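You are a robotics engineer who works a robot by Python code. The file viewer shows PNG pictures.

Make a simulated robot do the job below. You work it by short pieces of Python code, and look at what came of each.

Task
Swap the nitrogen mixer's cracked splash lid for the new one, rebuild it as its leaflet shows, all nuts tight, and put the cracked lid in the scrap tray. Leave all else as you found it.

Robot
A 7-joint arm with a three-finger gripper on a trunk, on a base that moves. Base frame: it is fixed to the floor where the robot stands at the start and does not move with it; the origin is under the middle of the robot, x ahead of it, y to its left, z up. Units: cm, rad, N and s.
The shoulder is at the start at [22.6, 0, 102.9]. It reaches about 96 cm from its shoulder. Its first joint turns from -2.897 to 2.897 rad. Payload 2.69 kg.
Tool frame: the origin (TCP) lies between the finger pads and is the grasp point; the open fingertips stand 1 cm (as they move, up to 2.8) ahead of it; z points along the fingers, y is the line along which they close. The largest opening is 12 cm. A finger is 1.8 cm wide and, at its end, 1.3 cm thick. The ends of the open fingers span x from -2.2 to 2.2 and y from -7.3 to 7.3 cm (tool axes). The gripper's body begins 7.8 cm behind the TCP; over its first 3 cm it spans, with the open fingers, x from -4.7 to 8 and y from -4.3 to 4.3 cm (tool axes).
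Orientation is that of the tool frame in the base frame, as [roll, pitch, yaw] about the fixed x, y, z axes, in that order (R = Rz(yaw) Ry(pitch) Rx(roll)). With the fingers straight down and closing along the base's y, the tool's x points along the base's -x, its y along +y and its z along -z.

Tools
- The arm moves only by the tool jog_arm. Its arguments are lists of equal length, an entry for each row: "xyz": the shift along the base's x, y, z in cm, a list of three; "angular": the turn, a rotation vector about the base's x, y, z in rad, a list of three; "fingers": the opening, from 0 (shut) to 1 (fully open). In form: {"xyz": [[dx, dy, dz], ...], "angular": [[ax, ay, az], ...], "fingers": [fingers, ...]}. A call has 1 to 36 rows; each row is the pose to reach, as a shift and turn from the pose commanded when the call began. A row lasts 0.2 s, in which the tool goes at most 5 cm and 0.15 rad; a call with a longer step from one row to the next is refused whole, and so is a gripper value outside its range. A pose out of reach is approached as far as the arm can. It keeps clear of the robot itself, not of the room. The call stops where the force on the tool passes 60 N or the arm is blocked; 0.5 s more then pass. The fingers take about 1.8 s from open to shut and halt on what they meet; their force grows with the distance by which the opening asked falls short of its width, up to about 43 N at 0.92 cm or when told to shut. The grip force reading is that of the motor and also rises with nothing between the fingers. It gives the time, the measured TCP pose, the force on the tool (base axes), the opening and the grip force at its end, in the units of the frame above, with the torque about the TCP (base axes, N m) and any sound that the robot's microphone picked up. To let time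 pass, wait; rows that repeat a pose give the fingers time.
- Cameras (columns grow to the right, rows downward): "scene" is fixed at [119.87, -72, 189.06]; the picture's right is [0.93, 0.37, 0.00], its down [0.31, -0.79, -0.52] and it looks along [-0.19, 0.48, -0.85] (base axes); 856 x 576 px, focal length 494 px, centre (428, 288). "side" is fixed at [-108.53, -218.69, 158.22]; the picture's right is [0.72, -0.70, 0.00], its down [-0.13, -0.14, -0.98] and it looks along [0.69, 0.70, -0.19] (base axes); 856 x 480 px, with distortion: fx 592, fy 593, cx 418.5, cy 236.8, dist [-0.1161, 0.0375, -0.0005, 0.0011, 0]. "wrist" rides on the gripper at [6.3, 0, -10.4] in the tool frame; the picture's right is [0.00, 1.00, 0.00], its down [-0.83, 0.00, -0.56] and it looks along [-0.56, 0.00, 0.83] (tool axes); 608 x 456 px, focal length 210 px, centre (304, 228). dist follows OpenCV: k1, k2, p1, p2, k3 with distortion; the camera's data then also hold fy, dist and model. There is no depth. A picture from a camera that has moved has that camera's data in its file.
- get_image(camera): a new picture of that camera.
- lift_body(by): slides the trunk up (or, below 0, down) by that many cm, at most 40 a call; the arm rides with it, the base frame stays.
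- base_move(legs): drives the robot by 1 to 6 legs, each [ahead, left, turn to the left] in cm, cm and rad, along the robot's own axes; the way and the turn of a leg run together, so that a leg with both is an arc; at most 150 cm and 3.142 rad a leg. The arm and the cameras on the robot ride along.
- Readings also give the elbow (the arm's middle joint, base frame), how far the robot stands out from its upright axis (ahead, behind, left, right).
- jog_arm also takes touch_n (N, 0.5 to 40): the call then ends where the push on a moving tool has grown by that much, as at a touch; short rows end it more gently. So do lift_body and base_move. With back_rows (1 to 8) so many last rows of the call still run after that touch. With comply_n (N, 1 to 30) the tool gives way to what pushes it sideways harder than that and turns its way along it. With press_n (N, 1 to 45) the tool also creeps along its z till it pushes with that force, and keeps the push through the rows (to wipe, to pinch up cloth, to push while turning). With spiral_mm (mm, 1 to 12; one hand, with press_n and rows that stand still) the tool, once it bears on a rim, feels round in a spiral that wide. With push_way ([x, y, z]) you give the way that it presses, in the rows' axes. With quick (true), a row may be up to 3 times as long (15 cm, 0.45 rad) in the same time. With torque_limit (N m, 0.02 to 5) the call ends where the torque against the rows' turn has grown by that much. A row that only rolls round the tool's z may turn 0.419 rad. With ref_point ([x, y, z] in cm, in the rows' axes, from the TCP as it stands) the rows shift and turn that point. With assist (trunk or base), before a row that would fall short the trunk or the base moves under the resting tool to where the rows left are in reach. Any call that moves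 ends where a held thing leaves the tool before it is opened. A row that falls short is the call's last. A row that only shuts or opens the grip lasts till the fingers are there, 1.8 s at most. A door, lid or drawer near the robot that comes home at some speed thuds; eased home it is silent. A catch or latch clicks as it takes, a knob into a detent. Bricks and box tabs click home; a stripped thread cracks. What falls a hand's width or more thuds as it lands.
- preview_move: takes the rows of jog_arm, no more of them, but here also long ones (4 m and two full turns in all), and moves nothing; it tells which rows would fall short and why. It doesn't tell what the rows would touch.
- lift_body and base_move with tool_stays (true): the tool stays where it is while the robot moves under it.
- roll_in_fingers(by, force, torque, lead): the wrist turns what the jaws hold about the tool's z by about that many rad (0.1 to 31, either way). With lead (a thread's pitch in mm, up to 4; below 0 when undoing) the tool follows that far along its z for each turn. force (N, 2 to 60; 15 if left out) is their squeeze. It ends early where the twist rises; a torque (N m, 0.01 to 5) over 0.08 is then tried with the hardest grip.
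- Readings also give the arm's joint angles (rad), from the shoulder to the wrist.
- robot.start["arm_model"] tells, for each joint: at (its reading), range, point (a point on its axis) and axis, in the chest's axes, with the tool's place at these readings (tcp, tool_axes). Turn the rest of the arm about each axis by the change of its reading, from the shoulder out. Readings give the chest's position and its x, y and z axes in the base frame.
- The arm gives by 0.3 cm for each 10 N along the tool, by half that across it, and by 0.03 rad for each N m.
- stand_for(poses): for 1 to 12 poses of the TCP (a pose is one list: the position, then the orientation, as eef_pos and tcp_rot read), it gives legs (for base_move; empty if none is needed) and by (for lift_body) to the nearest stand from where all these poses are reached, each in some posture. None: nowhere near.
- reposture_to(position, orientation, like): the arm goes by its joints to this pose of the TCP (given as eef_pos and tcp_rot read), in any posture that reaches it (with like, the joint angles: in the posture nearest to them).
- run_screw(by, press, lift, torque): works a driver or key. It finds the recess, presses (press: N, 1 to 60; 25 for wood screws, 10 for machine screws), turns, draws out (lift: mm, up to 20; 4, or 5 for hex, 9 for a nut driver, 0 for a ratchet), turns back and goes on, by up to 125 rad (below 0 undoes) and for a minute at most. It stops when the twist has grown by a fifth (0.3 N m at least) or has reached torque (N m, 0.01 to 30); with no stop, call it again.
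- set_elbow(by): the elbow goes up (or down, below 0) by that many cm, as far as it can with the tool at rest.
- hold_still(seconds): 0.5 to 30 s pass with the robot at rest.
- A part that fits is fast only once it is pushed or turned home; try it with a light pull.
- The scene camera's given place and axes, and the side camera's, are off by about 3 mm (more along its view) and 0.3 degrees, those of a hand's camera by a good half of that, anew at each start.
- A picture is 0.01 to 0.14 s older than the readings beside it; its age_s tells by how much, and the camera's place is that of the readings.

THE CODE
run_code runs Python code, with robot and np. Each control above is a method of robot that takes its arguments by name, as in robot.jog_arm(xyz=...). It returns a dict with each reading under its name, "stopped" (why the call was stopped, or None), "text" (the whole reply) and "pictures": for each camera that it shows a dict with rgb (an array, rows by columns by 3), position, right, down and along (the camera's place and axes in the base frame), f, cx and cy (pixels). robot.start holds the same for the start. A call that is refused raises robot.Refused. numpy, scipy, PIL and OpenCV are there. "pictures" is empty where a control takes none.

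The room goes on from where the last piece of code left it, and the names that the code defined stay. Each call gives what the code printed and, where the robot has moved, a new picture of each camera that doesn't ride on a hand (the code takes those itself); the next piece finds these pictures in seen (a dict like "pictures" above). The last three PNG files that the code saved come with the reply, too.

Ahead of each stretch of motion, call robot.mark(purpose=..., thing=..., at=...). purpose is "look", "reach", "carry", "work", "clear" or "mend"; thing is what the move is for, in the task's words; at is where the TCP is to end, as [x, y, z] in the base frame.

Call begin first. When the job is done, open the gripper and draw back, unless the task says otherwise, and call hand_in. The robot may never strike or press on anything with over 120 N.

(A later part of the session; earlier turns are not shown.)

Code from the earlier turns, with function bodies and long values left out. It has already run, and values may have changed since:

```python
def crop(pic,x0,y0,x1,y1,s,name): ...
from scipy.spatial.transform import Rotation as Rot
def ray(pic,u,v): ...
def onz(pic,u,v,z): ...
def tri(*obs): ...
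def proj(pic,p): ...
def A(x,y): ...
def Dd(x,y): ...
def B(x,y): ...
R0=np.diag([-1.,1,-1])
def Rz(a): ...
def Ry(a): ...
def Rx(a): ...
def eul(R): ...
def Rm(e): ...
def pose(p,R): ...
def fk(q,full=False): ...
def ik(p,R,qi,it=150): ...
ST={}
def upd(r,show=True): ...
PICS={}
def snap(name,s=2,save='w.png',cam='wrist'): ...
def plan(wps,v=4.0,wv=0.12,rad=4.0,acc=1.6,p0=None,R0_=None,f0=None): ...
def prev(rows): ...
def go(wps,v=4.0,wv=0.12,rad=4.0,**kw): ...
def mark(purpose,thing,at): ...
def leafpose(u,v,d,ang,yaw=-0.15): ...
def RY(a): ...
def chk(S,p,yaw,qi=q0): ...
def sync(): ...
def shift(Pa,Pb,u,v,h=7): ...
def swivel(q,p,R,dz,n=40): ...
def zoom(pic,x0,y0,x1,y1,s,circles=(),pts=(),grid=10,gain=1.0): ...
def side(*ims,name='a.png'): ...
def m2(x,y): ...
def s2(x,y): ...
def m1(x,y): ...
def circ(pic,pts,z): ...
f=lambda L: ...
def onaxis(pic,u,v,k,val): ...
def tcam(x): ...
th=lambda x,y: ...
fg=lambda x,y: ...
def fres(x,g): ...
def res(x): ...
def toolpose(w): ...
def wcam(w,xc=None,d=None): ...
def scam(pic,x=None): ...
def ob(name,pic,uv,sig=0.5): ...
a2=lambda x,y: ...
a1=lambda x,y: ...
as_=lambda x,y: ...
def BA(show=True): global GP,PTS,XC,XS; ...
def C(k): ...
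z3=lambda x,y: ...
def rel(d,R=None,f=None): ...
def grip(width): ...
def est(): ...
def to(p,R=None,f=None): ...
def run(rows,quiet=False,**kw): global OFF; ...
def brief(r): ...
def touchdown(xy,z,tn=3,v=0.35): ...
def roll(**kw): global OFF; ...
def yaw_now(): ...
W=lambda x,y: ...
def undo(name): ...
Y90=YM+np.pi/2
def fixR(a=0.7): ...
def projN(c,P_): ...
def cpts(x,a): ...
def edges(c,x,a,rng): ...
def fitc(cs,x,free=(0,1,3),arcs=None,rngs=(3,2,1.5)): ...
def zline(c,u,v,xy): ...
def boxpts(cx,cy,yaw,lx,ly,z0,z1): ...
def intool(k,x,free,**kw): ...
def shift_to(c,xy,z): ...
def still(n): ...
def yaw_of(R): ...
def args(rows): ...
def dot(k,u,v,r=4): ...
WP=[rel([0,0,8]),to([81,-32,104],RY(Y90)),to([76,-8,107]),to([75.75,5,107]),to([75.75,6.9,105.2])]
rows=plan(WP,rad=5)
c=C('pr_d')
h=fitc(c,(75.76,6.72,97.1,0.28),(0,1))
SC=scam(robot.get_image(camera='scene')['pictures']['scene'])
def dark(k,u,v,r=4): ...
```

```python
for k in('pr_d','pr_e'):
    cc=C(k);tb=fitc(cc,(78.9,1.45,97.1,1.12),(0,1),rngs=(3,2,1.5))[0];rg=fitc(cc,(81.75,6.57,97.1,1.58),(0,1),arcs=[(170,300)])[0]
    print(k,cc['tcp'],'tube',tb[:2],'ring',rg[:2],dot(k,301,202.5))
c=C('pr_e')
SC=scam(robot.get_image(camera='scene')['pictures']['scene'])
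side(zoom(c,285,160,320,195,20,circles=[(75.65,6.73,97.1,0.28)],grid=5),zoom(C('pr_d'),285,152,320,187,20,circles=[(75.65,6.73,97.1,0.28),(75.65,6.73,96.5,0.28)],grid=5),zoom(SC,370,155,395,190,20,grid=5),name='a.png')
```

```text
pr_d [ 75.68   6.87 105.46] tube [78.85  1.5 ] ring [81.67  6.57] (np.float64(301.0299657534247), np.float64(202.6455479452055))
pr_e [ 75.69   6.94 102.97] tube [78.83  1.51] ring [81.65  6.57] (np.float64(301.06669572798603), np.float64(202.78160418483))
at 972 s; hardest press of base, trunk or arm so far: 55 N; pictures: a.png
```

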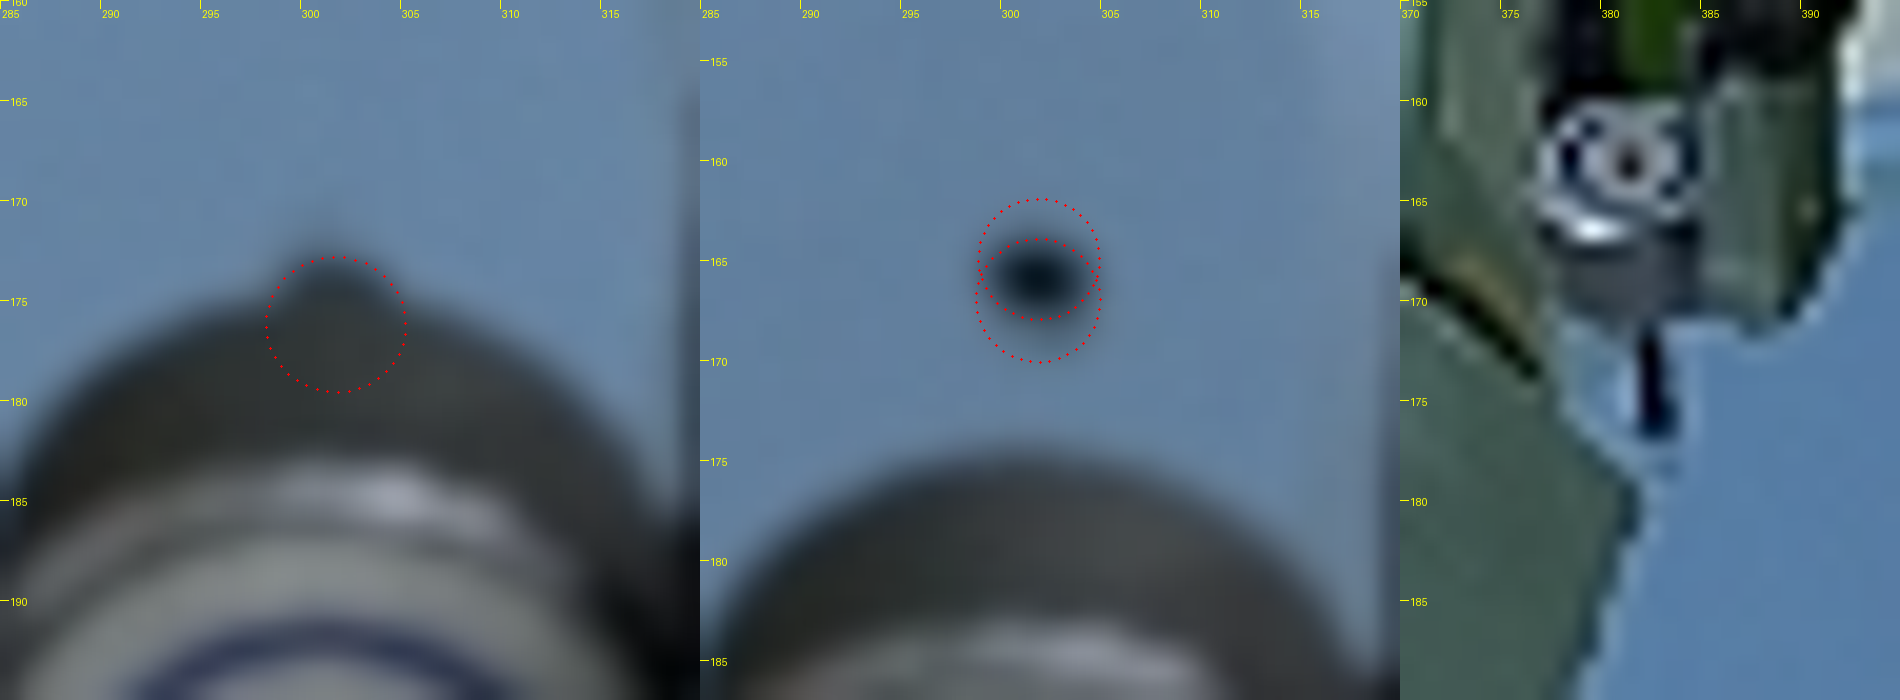

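```python
r=go([rel([-0.02,-0.1,0.0]),rel([-0.02,-0.1,-3.4])],v=0.25,rad=0.05,touch_n=3.5)
snap('pr_e')
```

```text
t 975.5 p [ 75.63   6.74 100.17] off [-0.07 -0.23 -0.15] rot [0.003, -0.002, 1.538] F [0.4, 0.4, 0.1] T [0.0, 0.03, 0.0] w 2.52 g 35.7 elb [ 84. -27. 116.] q7 0.372
    stopped in row 16: the force on the tool changed by as much as was asked; the commanded pose now lies on the row's line, as far along as the tool got
at 975 s; hardest press of base, trunk or arm so far: 55 N; pictures: scene, side, w.png
```

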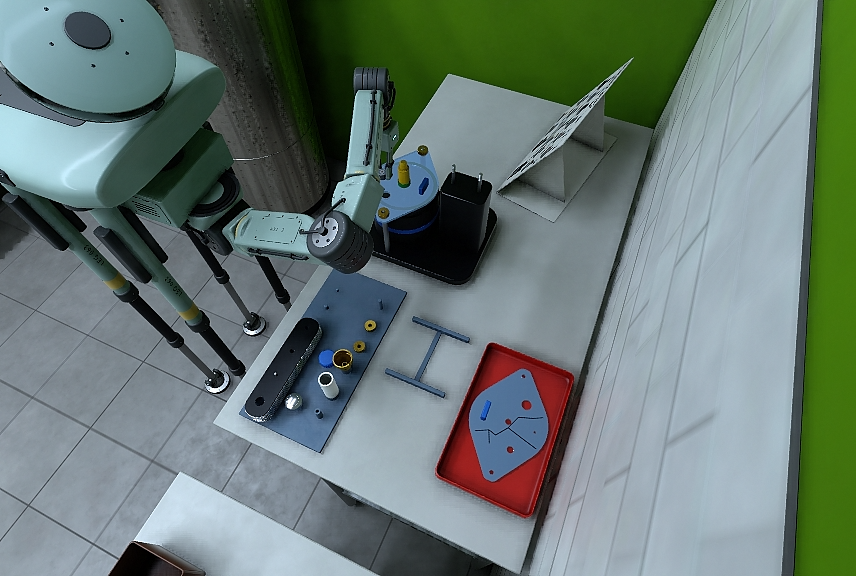

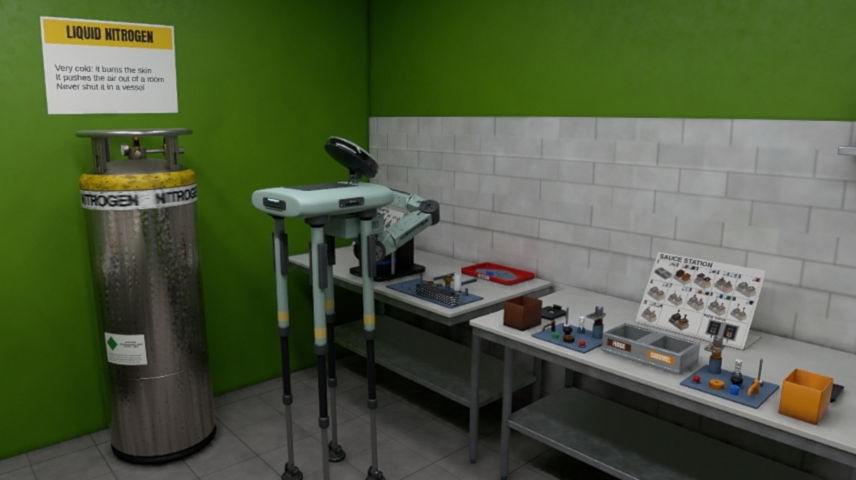

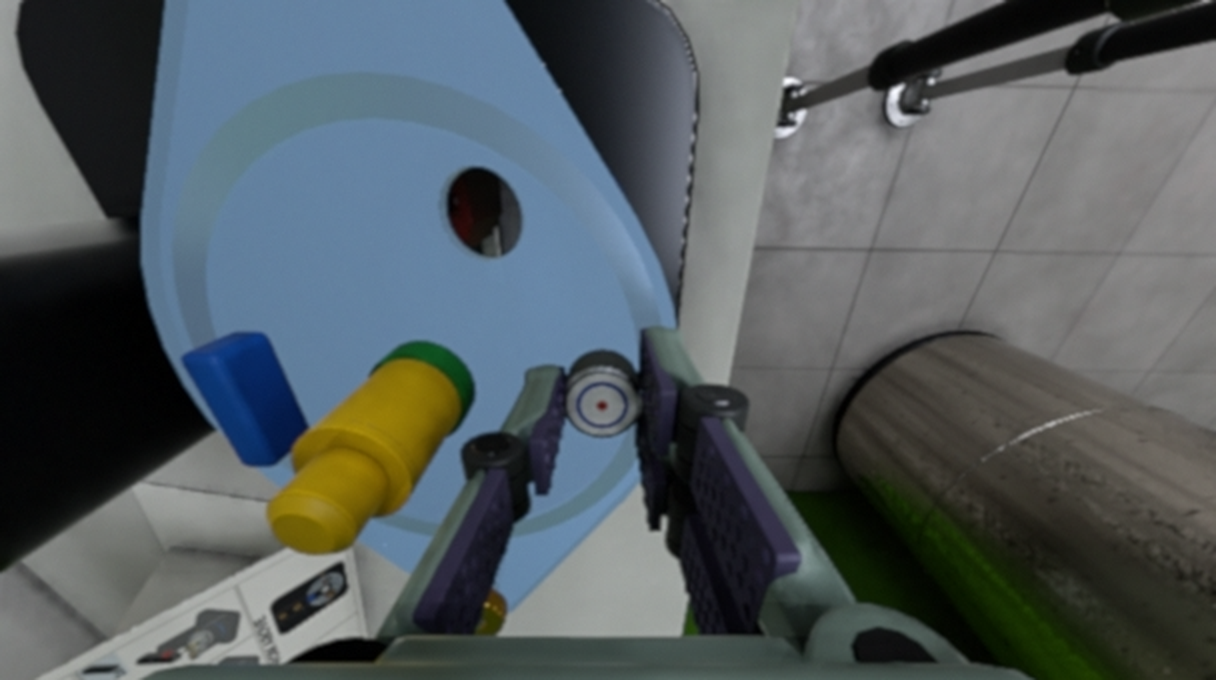

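```python
def lidz(k):
    cc=C(k)
    x,e=fitc(cc,(81.78,6.55,97.1,8.63),(0,1,2),arcs=[(-35,-5),(178,212)],rngs=(5,3,2,1.5))
    return x,e,cc['tcp'][2]-x[2]
for k in('pr_g','pr_e','ri_g','ri_e','co_g','co_e'): print(k,lidz(k))
side(zoom(C('pr_e'),260,150,345,230,9),zoom(C('pr_g'),260,150,345,230,9),name='a.png')
```

```text
pr_g (array([81.59,  6.6 , 97.05,  8.63]), 0.23, np.float64(2.8388030808684874))
pr_e (array([81.58,  6.61, 97.06,  8.63]), 0.16, np.float64(3.1187889935183506))
ri_g (array([81.81,  6.49, 97.13,  8.63]), 0.15, np.float64(2.8952405340312453))
ri_e (array([81.74,  6.6 , 97.03,  8.63]), 0.2, np.float64(3.0527330248785063))
co_g (array([81.78,  6.57, 97.09,  8.63]), 0.22, np.float64(5.1692719088721475))
co_e (array([81.67,  6.67, 97.14,  8.63]), 0.24, np.float64(5.221666541767988))
at 975 s; hardest press of base, trunk or arm so far: 55 N; pictures: a.png
```

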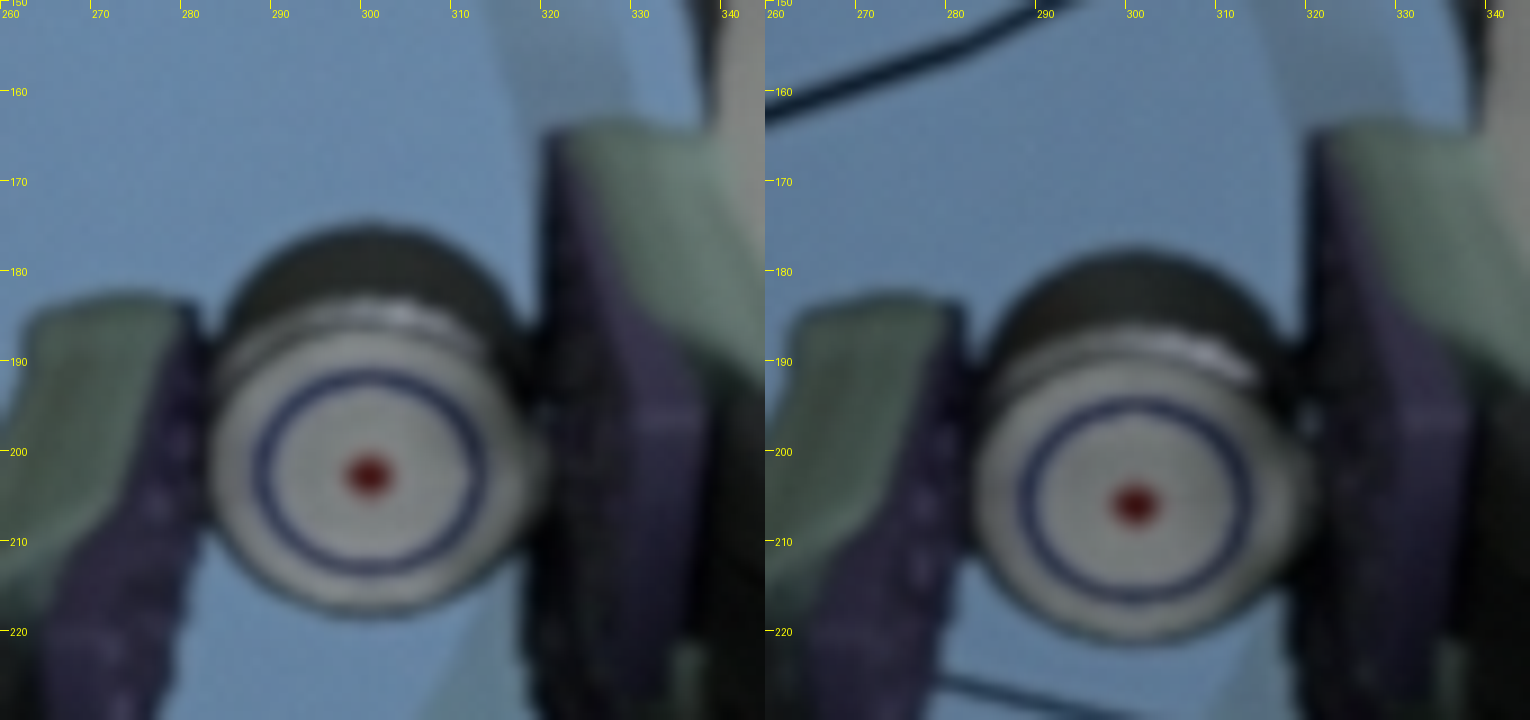

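```python
mark('clear','probe',[75.7,6.7,104])
grip(3.4)
mark('reach','vent tube',[85.27,-45.04,88.94])
WP=[rel([0,0,4.5]),to([76,-8,105]),to([83.5,-36,100],None,4.3/12),to([85.27,-45.0,97]),to([85.27,-45.0,93.2])]
go(WP,rad=3.5)
snap('tu_c');c=C('tu_c')
for k in('tu_a','tu_g','tu_up','tu_b','tu_p'): print(k,C(k)['tcp'])
x,e=fitc(c,(85.27,-44.9,89.6,1.58),(0,1,2),arcs=[(-10,190)]);print(x,e)
x2,e=fitc(c,(85.27,-44.9,x[2],1.2),(0,1,3));print(x2,e)
for k in('tu_g','tu_up','tu_p'): print(k,intool(k,(0,0.18,0.66,1.58),(0,1,2),arcs=[(30,150)]),intool(k,(0,0.18,0.66,1.2),(0,1,3)))
side(zoom(c,260,130,345,260,6,circles=[x,x2]),zoom(C('tu_p'),260,130,345,260,6),zoom(C('tu_up'),260,130,345,260,6),name='a.png')
```

```text
t 976.0 p [ 75.63   6.75 100.17] off [-0.08 -0.25 -0.15] rot [0.003, -0.002, 1.538] F [0.6, 0.1, 0.2] T [0.0, -0.02, -0.02] w 3.4 g 0.0 elb [ 84. -27. 116.] q7 0.372
    mean force: [-0.03, 0.19, -0.21]
t 980.1 p [ 85.34 -44.93  93.2 ] off [-0.03 -0.21 -0.15] rot [-0.004, 0.002, 1.538] F [1.0, -0.2, 0.0] T [0.01, -0.04, -0.01] w 4.19 g 0.2 elb [ 53. -59. 111.] q7 -1.035
tu_a [ 79.1    1.52 108.6 ]
tu_g [ 78.89   1.3  103.68]
tu_up [ 78.99   1.25 109.56]
tu_b [ 85.29 -45.31  98.37]
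tu_p [ 85.26 -45.05  88.94]
[ 85.19 -44.9   89.99   1.58] 0.02
[ 85.17 -44.97  89.99   1.19] 0.23
tu_g (array([-0.01, -0.05,  1.07,  1.58]), 0.1) (array([-0.03,  0.21,  0.66,  1.24]), 0.03)
tu_up (array([0.01, 0.04, 0.98, 1.58]), 0.05) (array([-0.03,  0.22,  0.66,  1.24]), 0.02)
tu_p (array([-0.  ,  0.33,  0.68,  1.58]), 0.13) (array([-0.02,  0.22,  0.66,  1.23]), 0.03)
at 980 s; hardest press of base, trunk or arm so far: 55 N; pictures: scene, side, w.png, a.png
```

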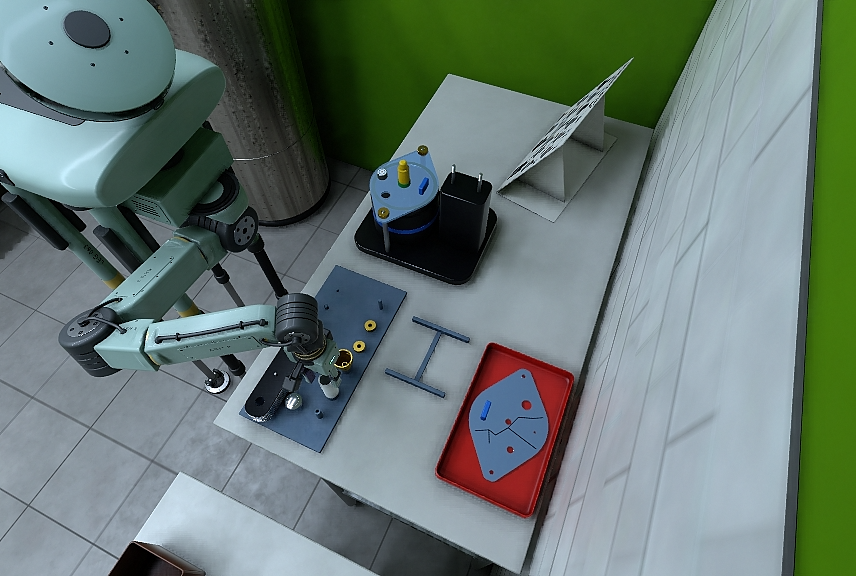

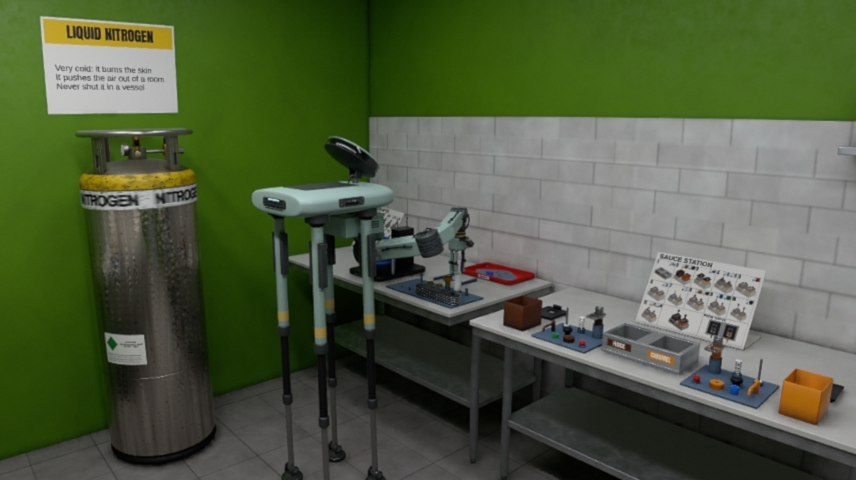

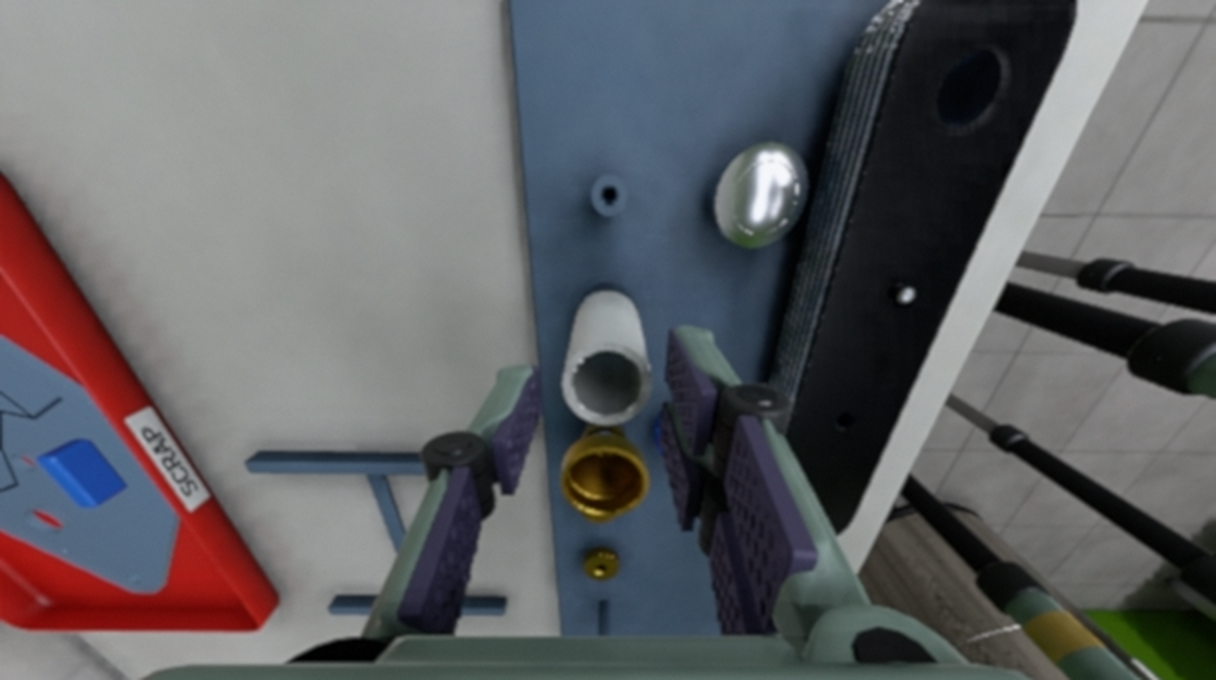

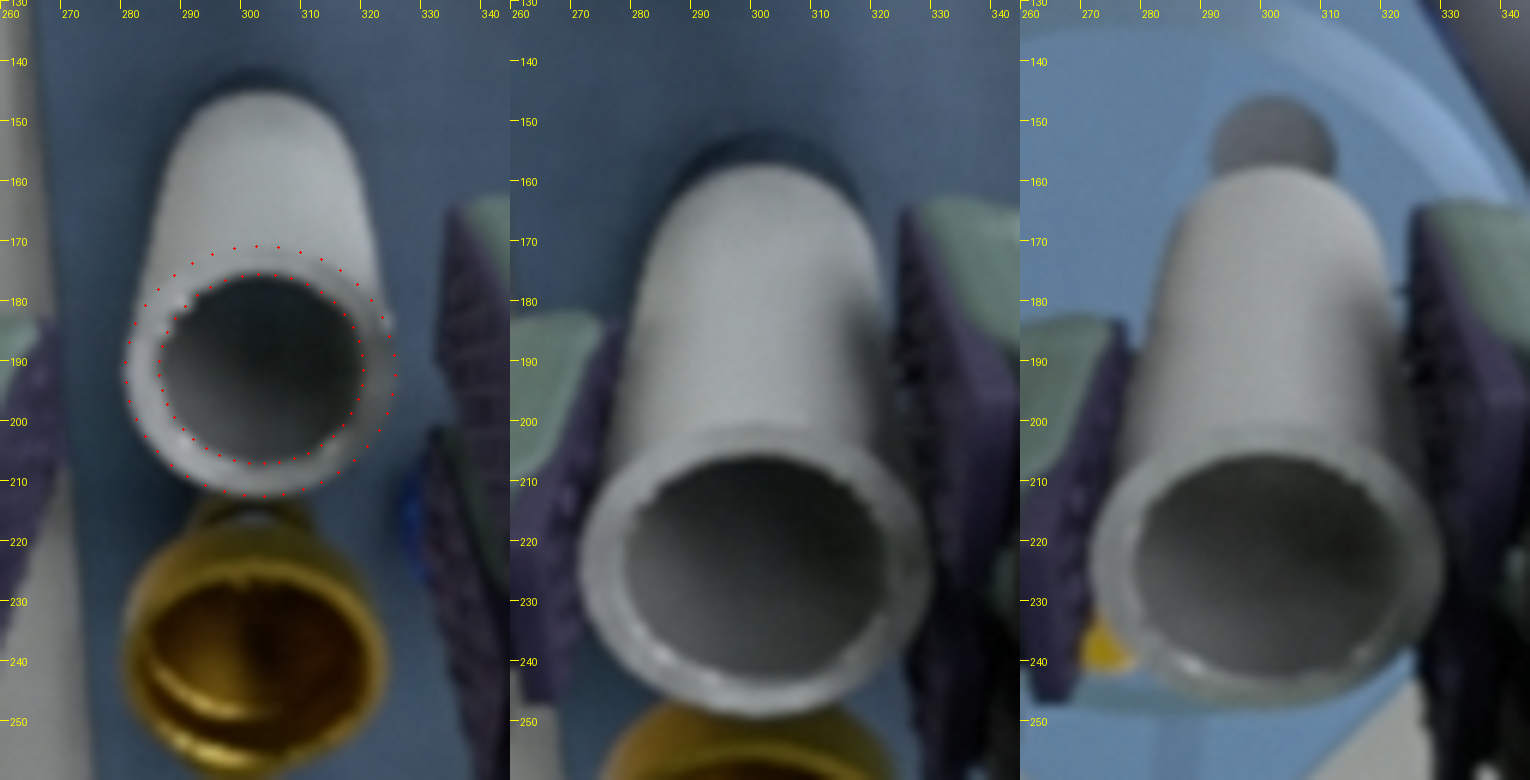

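```python
x2,e=fitc(c,(85.2,-44.85,89.6,1.23),(0,1));print(x2,e)
go([(shift_to(c,(x2[0]+0.02,x2[1]-0.2),88.94),None,None)],v=1.3,touch_n=5)
grip(2.35)
snap('tu_g2');print(intool('tu_g2',(0,0.18,0.66,1.2),(0,1,3)))
mark('carry','vent tube',[78.92,1.28,103.67])
go([rel([0,0,3])],v=1.2,touch_n=8)
WP=[rel([0,0,8]),to([80,-28,107],RY(Y90)),to([77.8,-8,109.5]),to([78.9,0.3,109]),to([78.9,1.3,107.3])]
rows=plan(WP,rad=5);prev(rows);run(rows)
snap('tu_d');c=C('tu_d')
for k in('tu_g','tu_up','tu_g2','tu_d'): print(k,intool(k,(0,0.18,0.66,1.2),(0,1,3)),intool(k,(0,0.18,-6.6,1.58),(0,1),arcs=[(215,325)]))
side(zoom(c,260,130,345,260,6),zoom(C('tu_up'),260,130,345,260,6),name='a.png')
```

```text
[ 85.18 -44.8   89.6    1.23] 0.24
t 982.4 p [ 85.16 -44.93  88.8 ] off [-0.04 -0.18 -0.19] rot [-0.005, 0.003, 1.54] F [-0.1, 0.2, -0.1] T [-0.03, 0.01, 0.01] w 4.19 g 0.1 elb [ 52. -59. 109.] q7 -1.026
t 983.5 p [ 85.18 -44.97  88.79] off [-0.03 -0.17 -0.23] rot [-0.003, 0.004, 1.538] F [0.0, -0.4, 0.7] T [0.01, -0.01, 0.03] w 3.11 g 25.2 elb [ 52. -59. 108.] q7 -1.028
    mean force: [-0.28, -0.03, 0.32]
(array([-0.01,  0.31,  0.66,  1.24]), 0.24)
t 985.3 p [ 85.21 -45.04  91.82] off [-0.02 -0.19 -0.24] rot [-0.003, 0.004, 1.538] F [0.7, -0.5, -0.1] T [0.03, -0.02, 0.02] w 3.11 g 24.9 elb [ 52. -59. 110.] q7 -1.037
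17 every row is in reach
t 989.1 p [ 78.82   1.35 107.26] off [-0.08 -0.16 -0.27] rot [-0.005, -0.0, 1.538] F [-0.3, -0.1, -0.9] T [0.0, -0.01, -0.02] w 3.11 g 25.4 elb [ 82. -33. 119.] q7 0.206
tu_g (array([-0.03,  0.21,  0.66,  1.24]), 0.03) (array([-0.07,  0.13, -6.6 ,  1.58]), 0.24)
tu_up (array([-0.03,  0.22,  0.66,  1.24]), 0.02) (array([-0.05,  0.12, -6.6 ,  1.58]), 0.0)
tu_g2 (array([-0.01,  0.31,  0.66,  1.24]), 0.24) (array([-0.03,  0.2 , -6.6 ,  1.58]), 0.01)
tu_d (array([-0.02,  0.29,  0.66,  1.26]), 0.21) (array([-0.04,  0.23, -6.6 ,  1.58]), 0.02)
at 989 s; hardest press of base, trunk or arm so far: 55 N; pictures: scene, side, w.png, a.png
```

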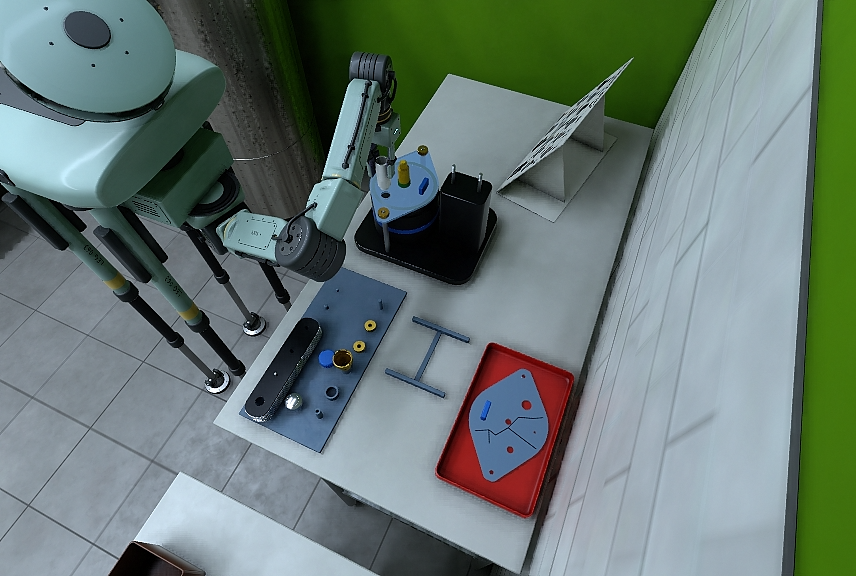

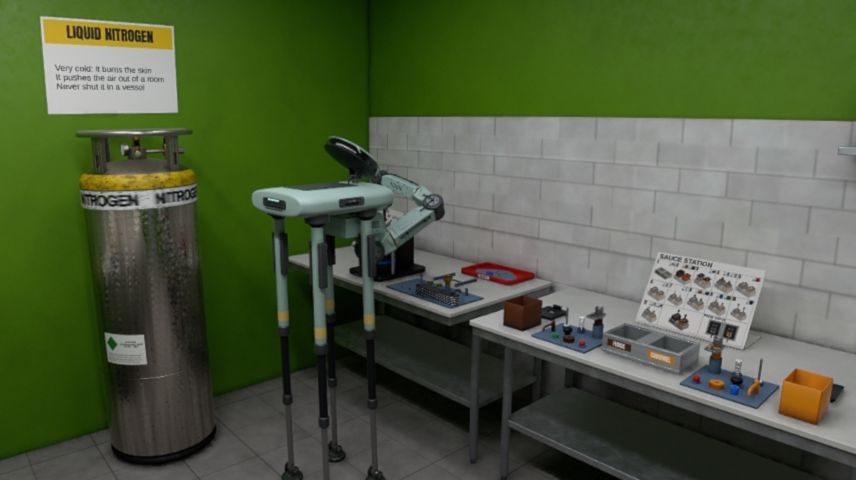

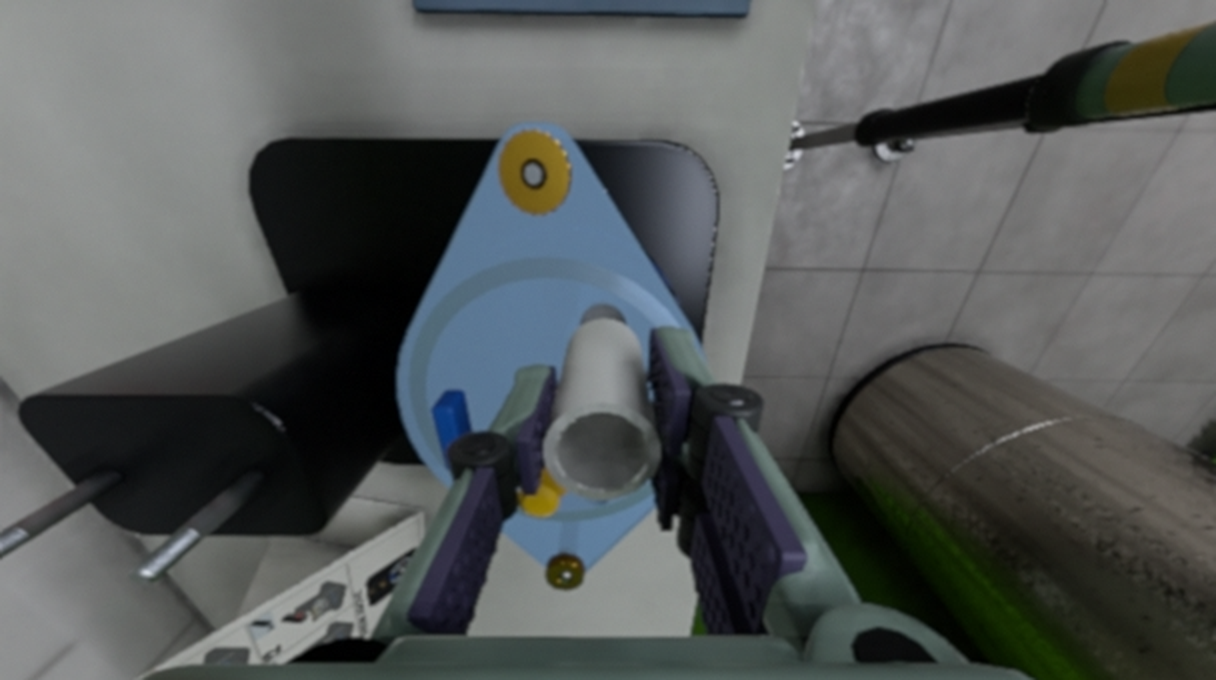

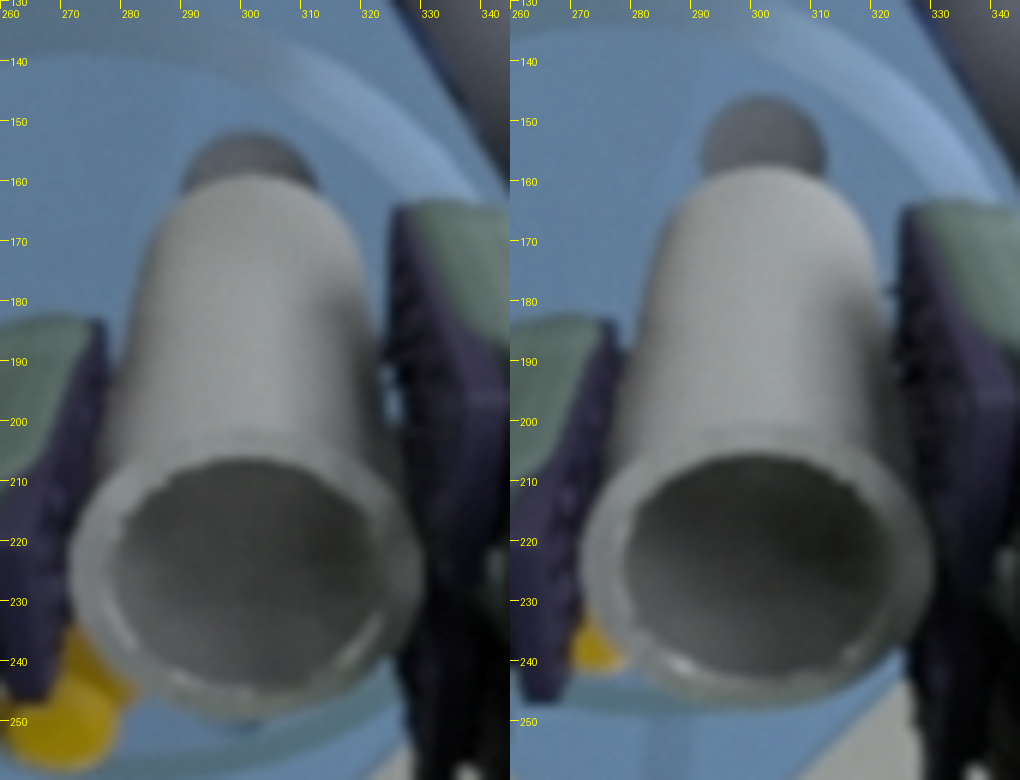

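```python
for k in('tu_g','tu_up','tu_d'):
    cc=C(k);n=fitc(cc,(81.38,-4.85,98.3,1.38),(0,1))[0]
    h=fitc(cc,(78.95,1.45,97.1,1.14),(0,1),arcs=[(200,340)])[0] if k!='tu_g' else None
    b=fitc(cc,(cc['tcp'][0],cc['tcp'][1]+0.15,cc['tcp'][2]-6.6,1.58),(0,1),arcs=[(215,325)])[0]
    print(k,cc['tcp'],'nut',n[:2],'hole',h,'tube bottom',b[:2],b[:2]-n[:2])
```

```text
tu_g [ 78.89   1.3  103.68] nut [81.28 -4.82] hole None tube bottom [78.84  1.45] [-2.44  6.27]
tu_up [ 78.99   1.25 109.56] nut [81.35 -4.85] hole [78.99  1.37 97.1   1.14] tube bottom [78.95  1.39] [-2.4   6.24]
tu_d [ 78.82   1.35 107.26] nut [81.26 -4.87] hole [78.89  1.42 97.1   1.14] tube bottom [78.8   1.56] [-2.46  6.42]
at 989 s; hardest press of base, trunk or arm so far: 55 N; pictures: none, as the robot has not moved
```

```python
r=go([rel([0.06,-0.14,-0.5]),rel([0.06,-0.14,-4.1])],v=0.35,rad=0.2,touch_n=4)
snap('tu_e')
```

```text
t 991.9 p [ 78.97   1.14 104.69] off [-0.08 -0.16 -0.27] rot [-0.005, -0.0, 1.538] F [0.2, 0.2, 0.6] T [0.01, 0.02, -0.01] w 3.11 g 25.3 elb [ 82. -33. 118.] q7 0.22
    stopped in row 11: the force on the tool changed by as much as was asked; the commanded pose now lies on the row's line, as far along as the tool got
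at 992 s; hardest press of base, trunk or arm so far: 55 N; pictures: scene, side, w.png
```

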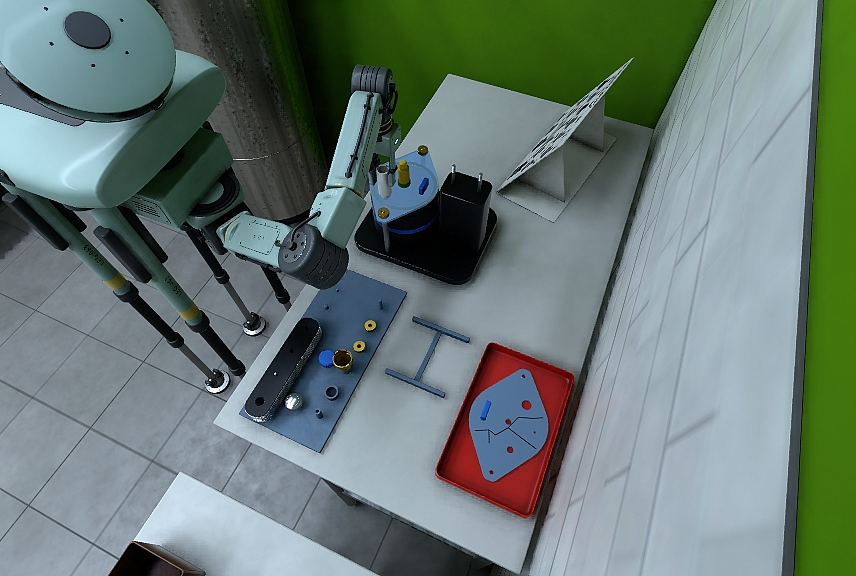

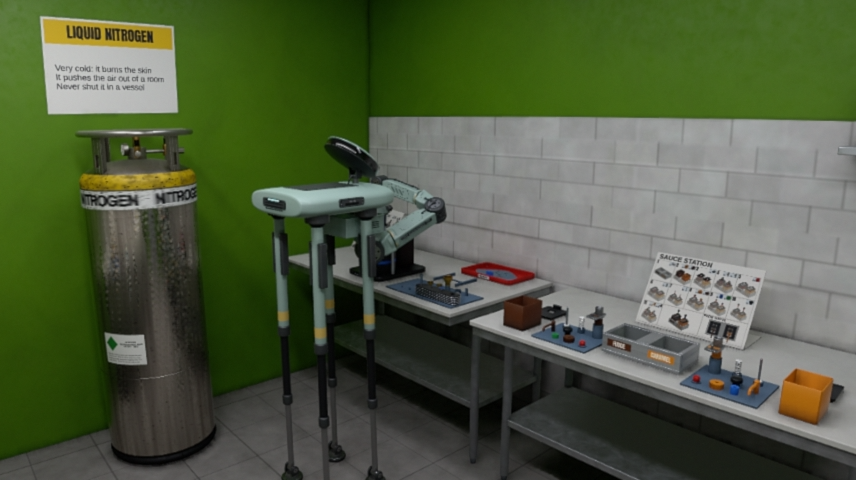

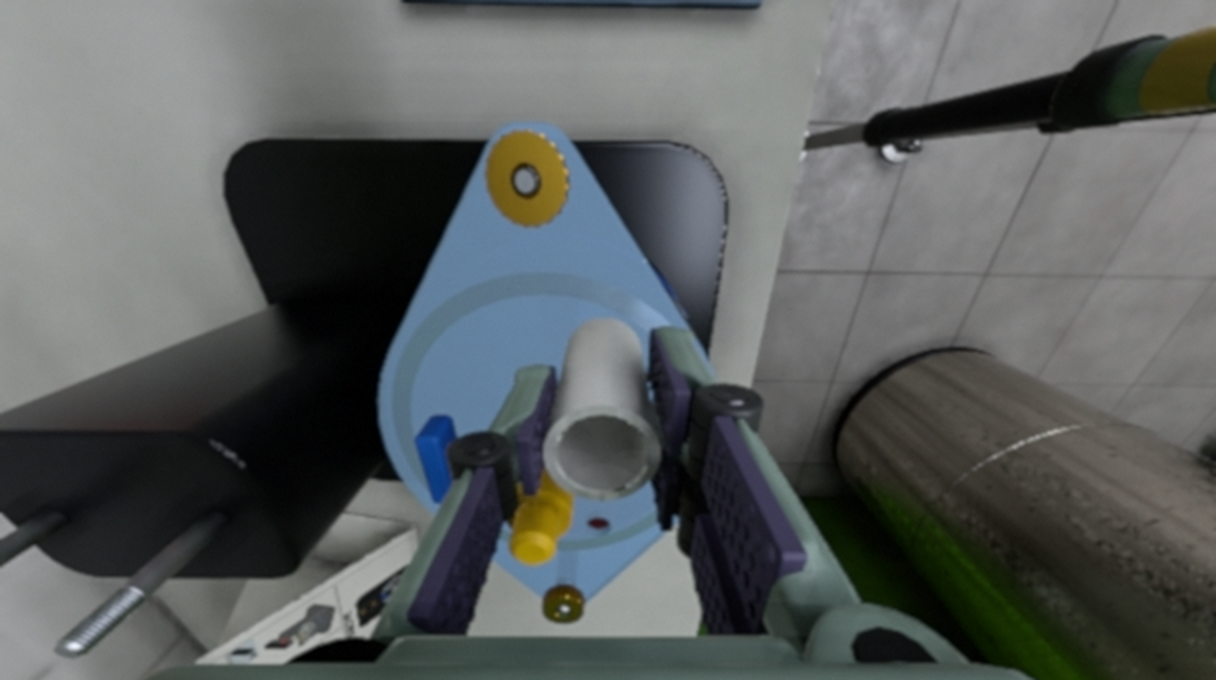

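```python
for k in('tu_g','tu_d','tu_e'):
    cc=C(k);n=fitc(cc,(81.33,-4.85,98.3,1.38),(0,1))[0];n2=fitc(cc,(n[0],n[1],98.3,1.38),(0,1,2))[0]
    b=fitc(cc,(cc['tcp'][0],cc['tcp'][1]+0.15,cc['tcp'][2]-6.55,1.58),(0,1),arcs=[(215,325)])[0]
    tp=fitc(cc,(cc['tcp'][0],cc['tcp'][1]+0.2,cc['tcp'][2]+0.7,1.24),(0,1))[0]
    L=fitc(cc,(81.75,6.55,97.1,8.63),(0,1),arcs=[(-35,35)],rngs=(4,3,2,1.5))[0]
    print(k,cc['tcp'],'nut',n[:2],n2[:3],'bottom',b[:2],b[:2]-n[:2],'top',tp[:2]-n[:2],'lid',L[:2])
# hole relative to the nut on the new lid, from the earlier clear views
for k in('nC_f','nC_i'):
    cc=C(k)
print(ST['r']['text'])
side(zoom(C('tu_e'),235,50,345,260,4.5),zoom(C('tu_g'),235,50,345,260,4.5),name='a.png')
```

```text
tu_g [ 78.89   1.3  103.68] nut [81.28 -4.82] [81.36 -4.82 98.04] bottom [78.83  1.44] [-2.45  6.26] top [-2.42  6.31] lid [81.7   6.49]
tu_d [ 78.82   1.35 107.26] nut [81.26 -4.86] [81.35 -4.87 97.85] bottom [78.8   1.54] [-2.46  6.41] top [-2.46  6.48] lid [81.65  6.51]
tu_e [ 78.97   1.14 104.69] nut [81.33 -4.89] [81.4  -4.88 97.99] bottom [78.95  1.3 ] [-2.38  6.18] top [-2.38  6.36] lid [81.67  6.48]
time: 991.9
eef_pos: [78.96, 1.11, 104.71]
tcp_rot: [-3.138, -0.003, -1.604]
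wrist_force: [0.2, 0.2, 0.6]
torque: [0.01, 0.02, -0.01]
width: 3.11
gripper_force: 25.3
joint angles: [0.389, 1.969, -1.091, 1.977, 2.14, -1.815, 0.22]
elbow: [82.3, -33.21, 117.76]
joints allow a turn about the tool's z of: [2.793, -3.316]
trunk travel left (down, up): [-60.1, 1.2]
robot x, y, heading: [28.15, -23.56, 0.0]
stands out: [60.9, 30.6, 30.6, 30.6]
chest position: [41.04, -23.81, 102.42]
chest axes: [[1.0, 0.0005, 0.0001], [-0.0005, 1.0, 0.0], [-0.0001, 0.0, 1.0]]
hardest press of base, trunk or arm so far: 55 N
stops so far: 1
stopped in row 11: the force on the tool changed by as much as was asked; the commanded pose now lies on the row's line, as far along as the tool got
at 992 s; hardest press of base, trunk or arm so far: 55 N; pictures: a.png
```

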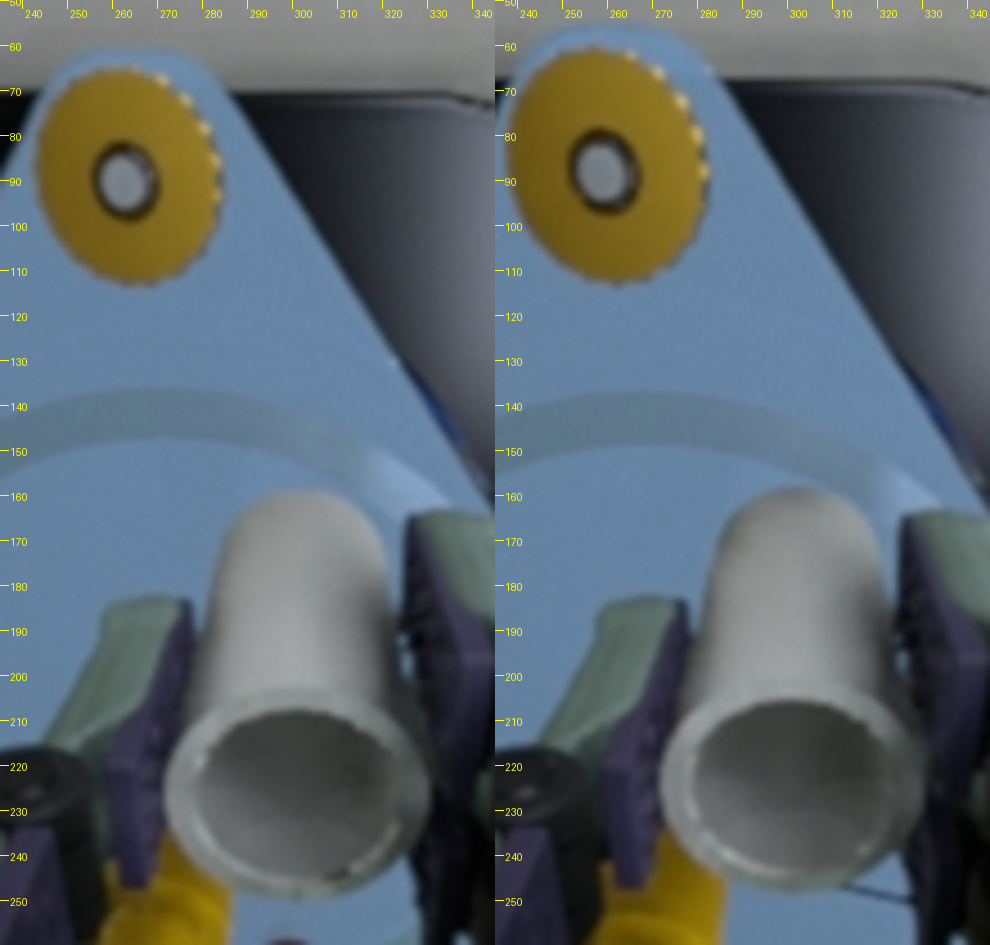

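```python
r=go([rel([-0.05,0.14,0.0]),rel([-0.05,0.14,-1.7])],v=0.2,rad=0.05,touch_n=4)
snap('tu_e')
```

```text
t 994.5 p [ 78.8    1.29 103.51] off [-0.08 -0.16 -0.27] rot [-0.005, -0.0, 1.538] F [-0.8, -0.3, 0.5] T [0.01, 0.0, -0.03] w 3.11 g 25.1 elb [ 83. -33. 117.] q7 0.23
    stopped in row 11: the force on the tool changed by as much as was asked; the commanded pose now lies on the row's line, as far along as the tool got
at 995 s; hardest press of base, trunk or arm so far: 55 N; pictures: scene, side, w.png
```

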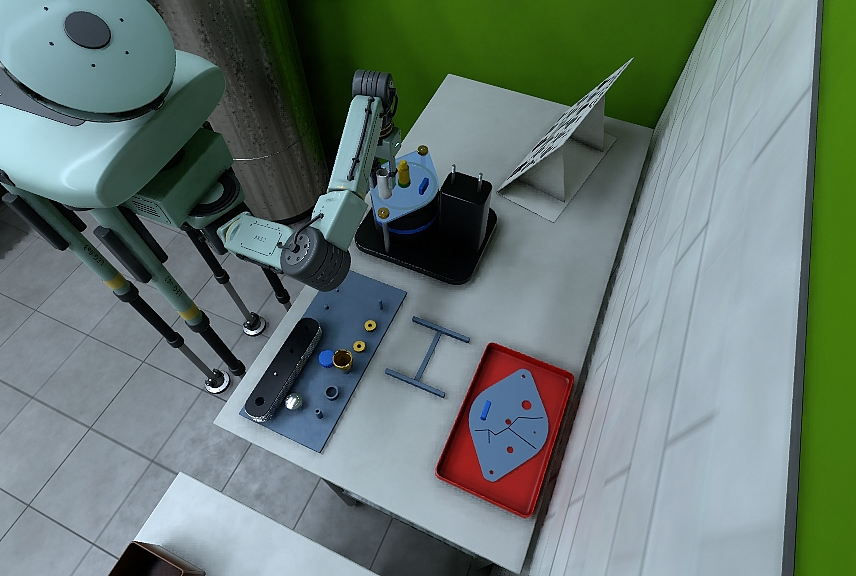

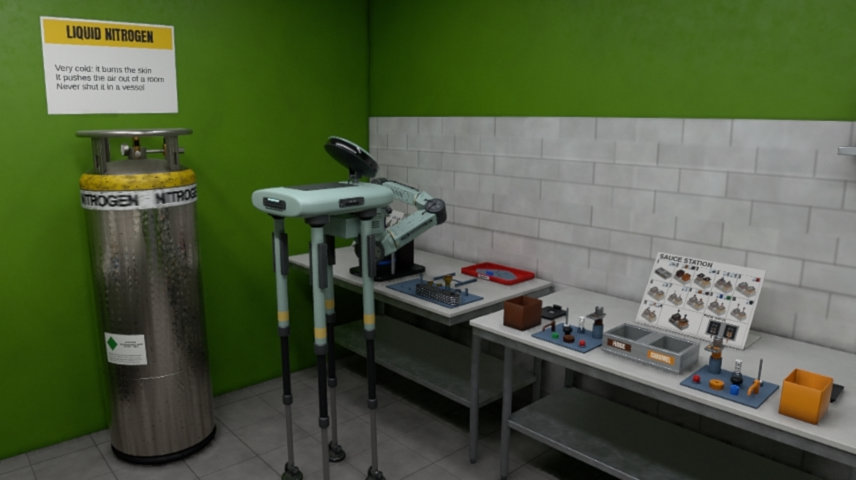

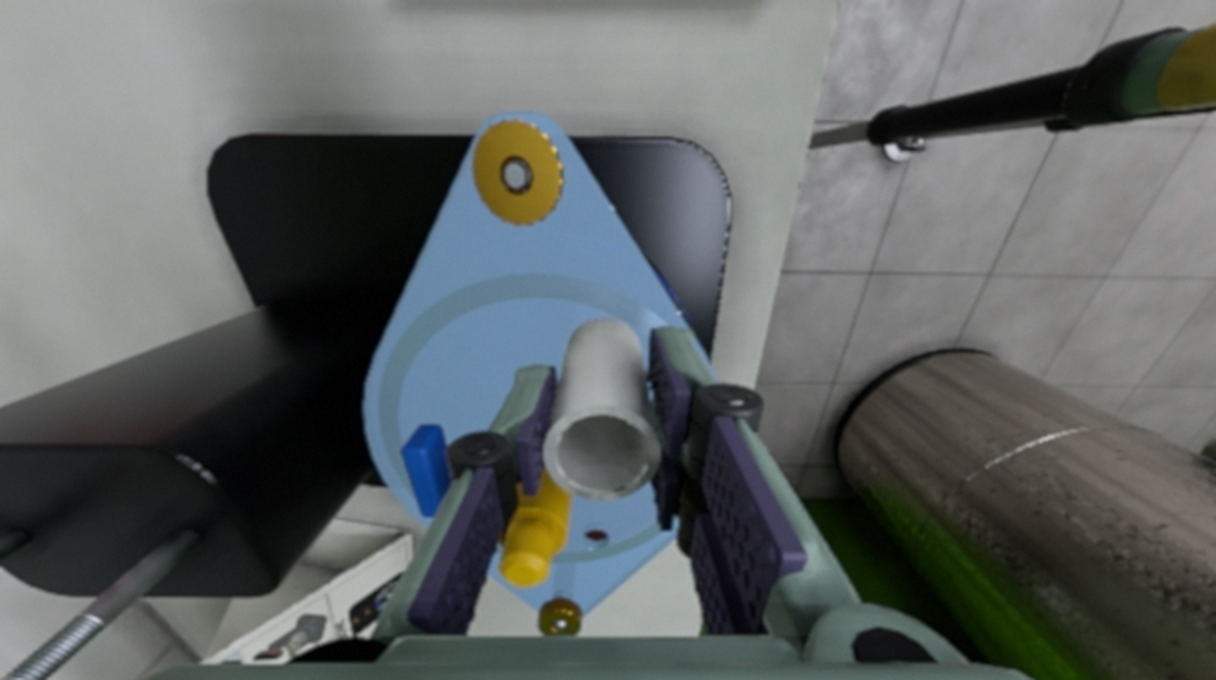

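```python
mark('clear','vent tube',[78.85,1.3,108.5])
grip(4.2)
mark('reach','funnel',[85.5,-38.55,88.36])
WP=[rel([0,0,5.8]),to([80.5,-12,107.5]),to([85,-33,100],None,5.4/12),to([85.5,-38.55,96]),to([85.5,-38.55,92])]
go(WP,rad=3)
snap('fu_c');c=C('fu_c')
for k in('fu_a','fu_g','fu_up','fu_b','fu_p'): print(k,C(k)['tcp'])
x,e=fitc(c,(85.5,-38.5,88.0,2.15),(0,1,2),arcs=[(-10,190)]);print(x,e)
for k in('fu_g','fu_up','fu_p'): print(k,intool(k,(0,0.1,-0.4,2.15),(0,1,2),arcs=[(30,150)]),intool(k,(0,0.1,-0.4,2.15),(0,1),arcs=[(30,150)]))
side(zoom(c,255,130,350,260,6,circles=[x]),zoom(C('fu_p'),255,130,350,260,6),zoom(C('fu_up'),255,130,350,260,6),name='a.png')
```

```text
t 995.1 p [ 78.92   1.36 103.51] off [-0.06 -0.15 -0.28] rot [-0.005, -0.0, 1.538] F [0.4, 0.3, -0.2] T [0.02, 0.01, 0.01] w 4.26 g 0.1 elb [ 83. -33. 117.] q7 0.229
    mean force: [0.02, 0.05, 0.32]
t 998.9 p [ 85.44 -38.49  92.01] off [-0.1  -0.11 -0.27] rot [-0.003, -0.001, 1.535] F [1.2, 0.1, 0.1] T [-0.01, -0.01, 0.01] w 5.37 g 0.0 elb [ 56. -59. 110.] q7 -0.829
fu_a [ 79.77  12.21 105.27]
fu_g [ 79.69  12.09 102.2 ]
fu_up [ 79.73  12.07 109.29]
fu_b [ 85.46 -38.47  95.6 ]
fu_p [ 85.49 -38.61  88.36]
[ 85.54 -38.26  87.12   2.15] 0.03
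fu_g (array([-0.14, -1.25,  1.11,  2.15]), 0.01) (array([-0.  , -0.05, -0.4 ,  2.15]), 0.09)
fu_up (array([ 0.2 , -0.02, -0.72,  2.15]), 0.0) (array([-0.01, -0.18, -0.4 ,  2.15]), 0.0)
fu_p (array([ 0.06,  0.43, -0.92,  2.15]), 0.0) (array([ 0.01,  0.13, -0.4 ,  2.15]), 0.0)
at 999 s; hardest press of base, trunk or arm so far: 55 N; pictures: scene, side, w.png, a.png
```

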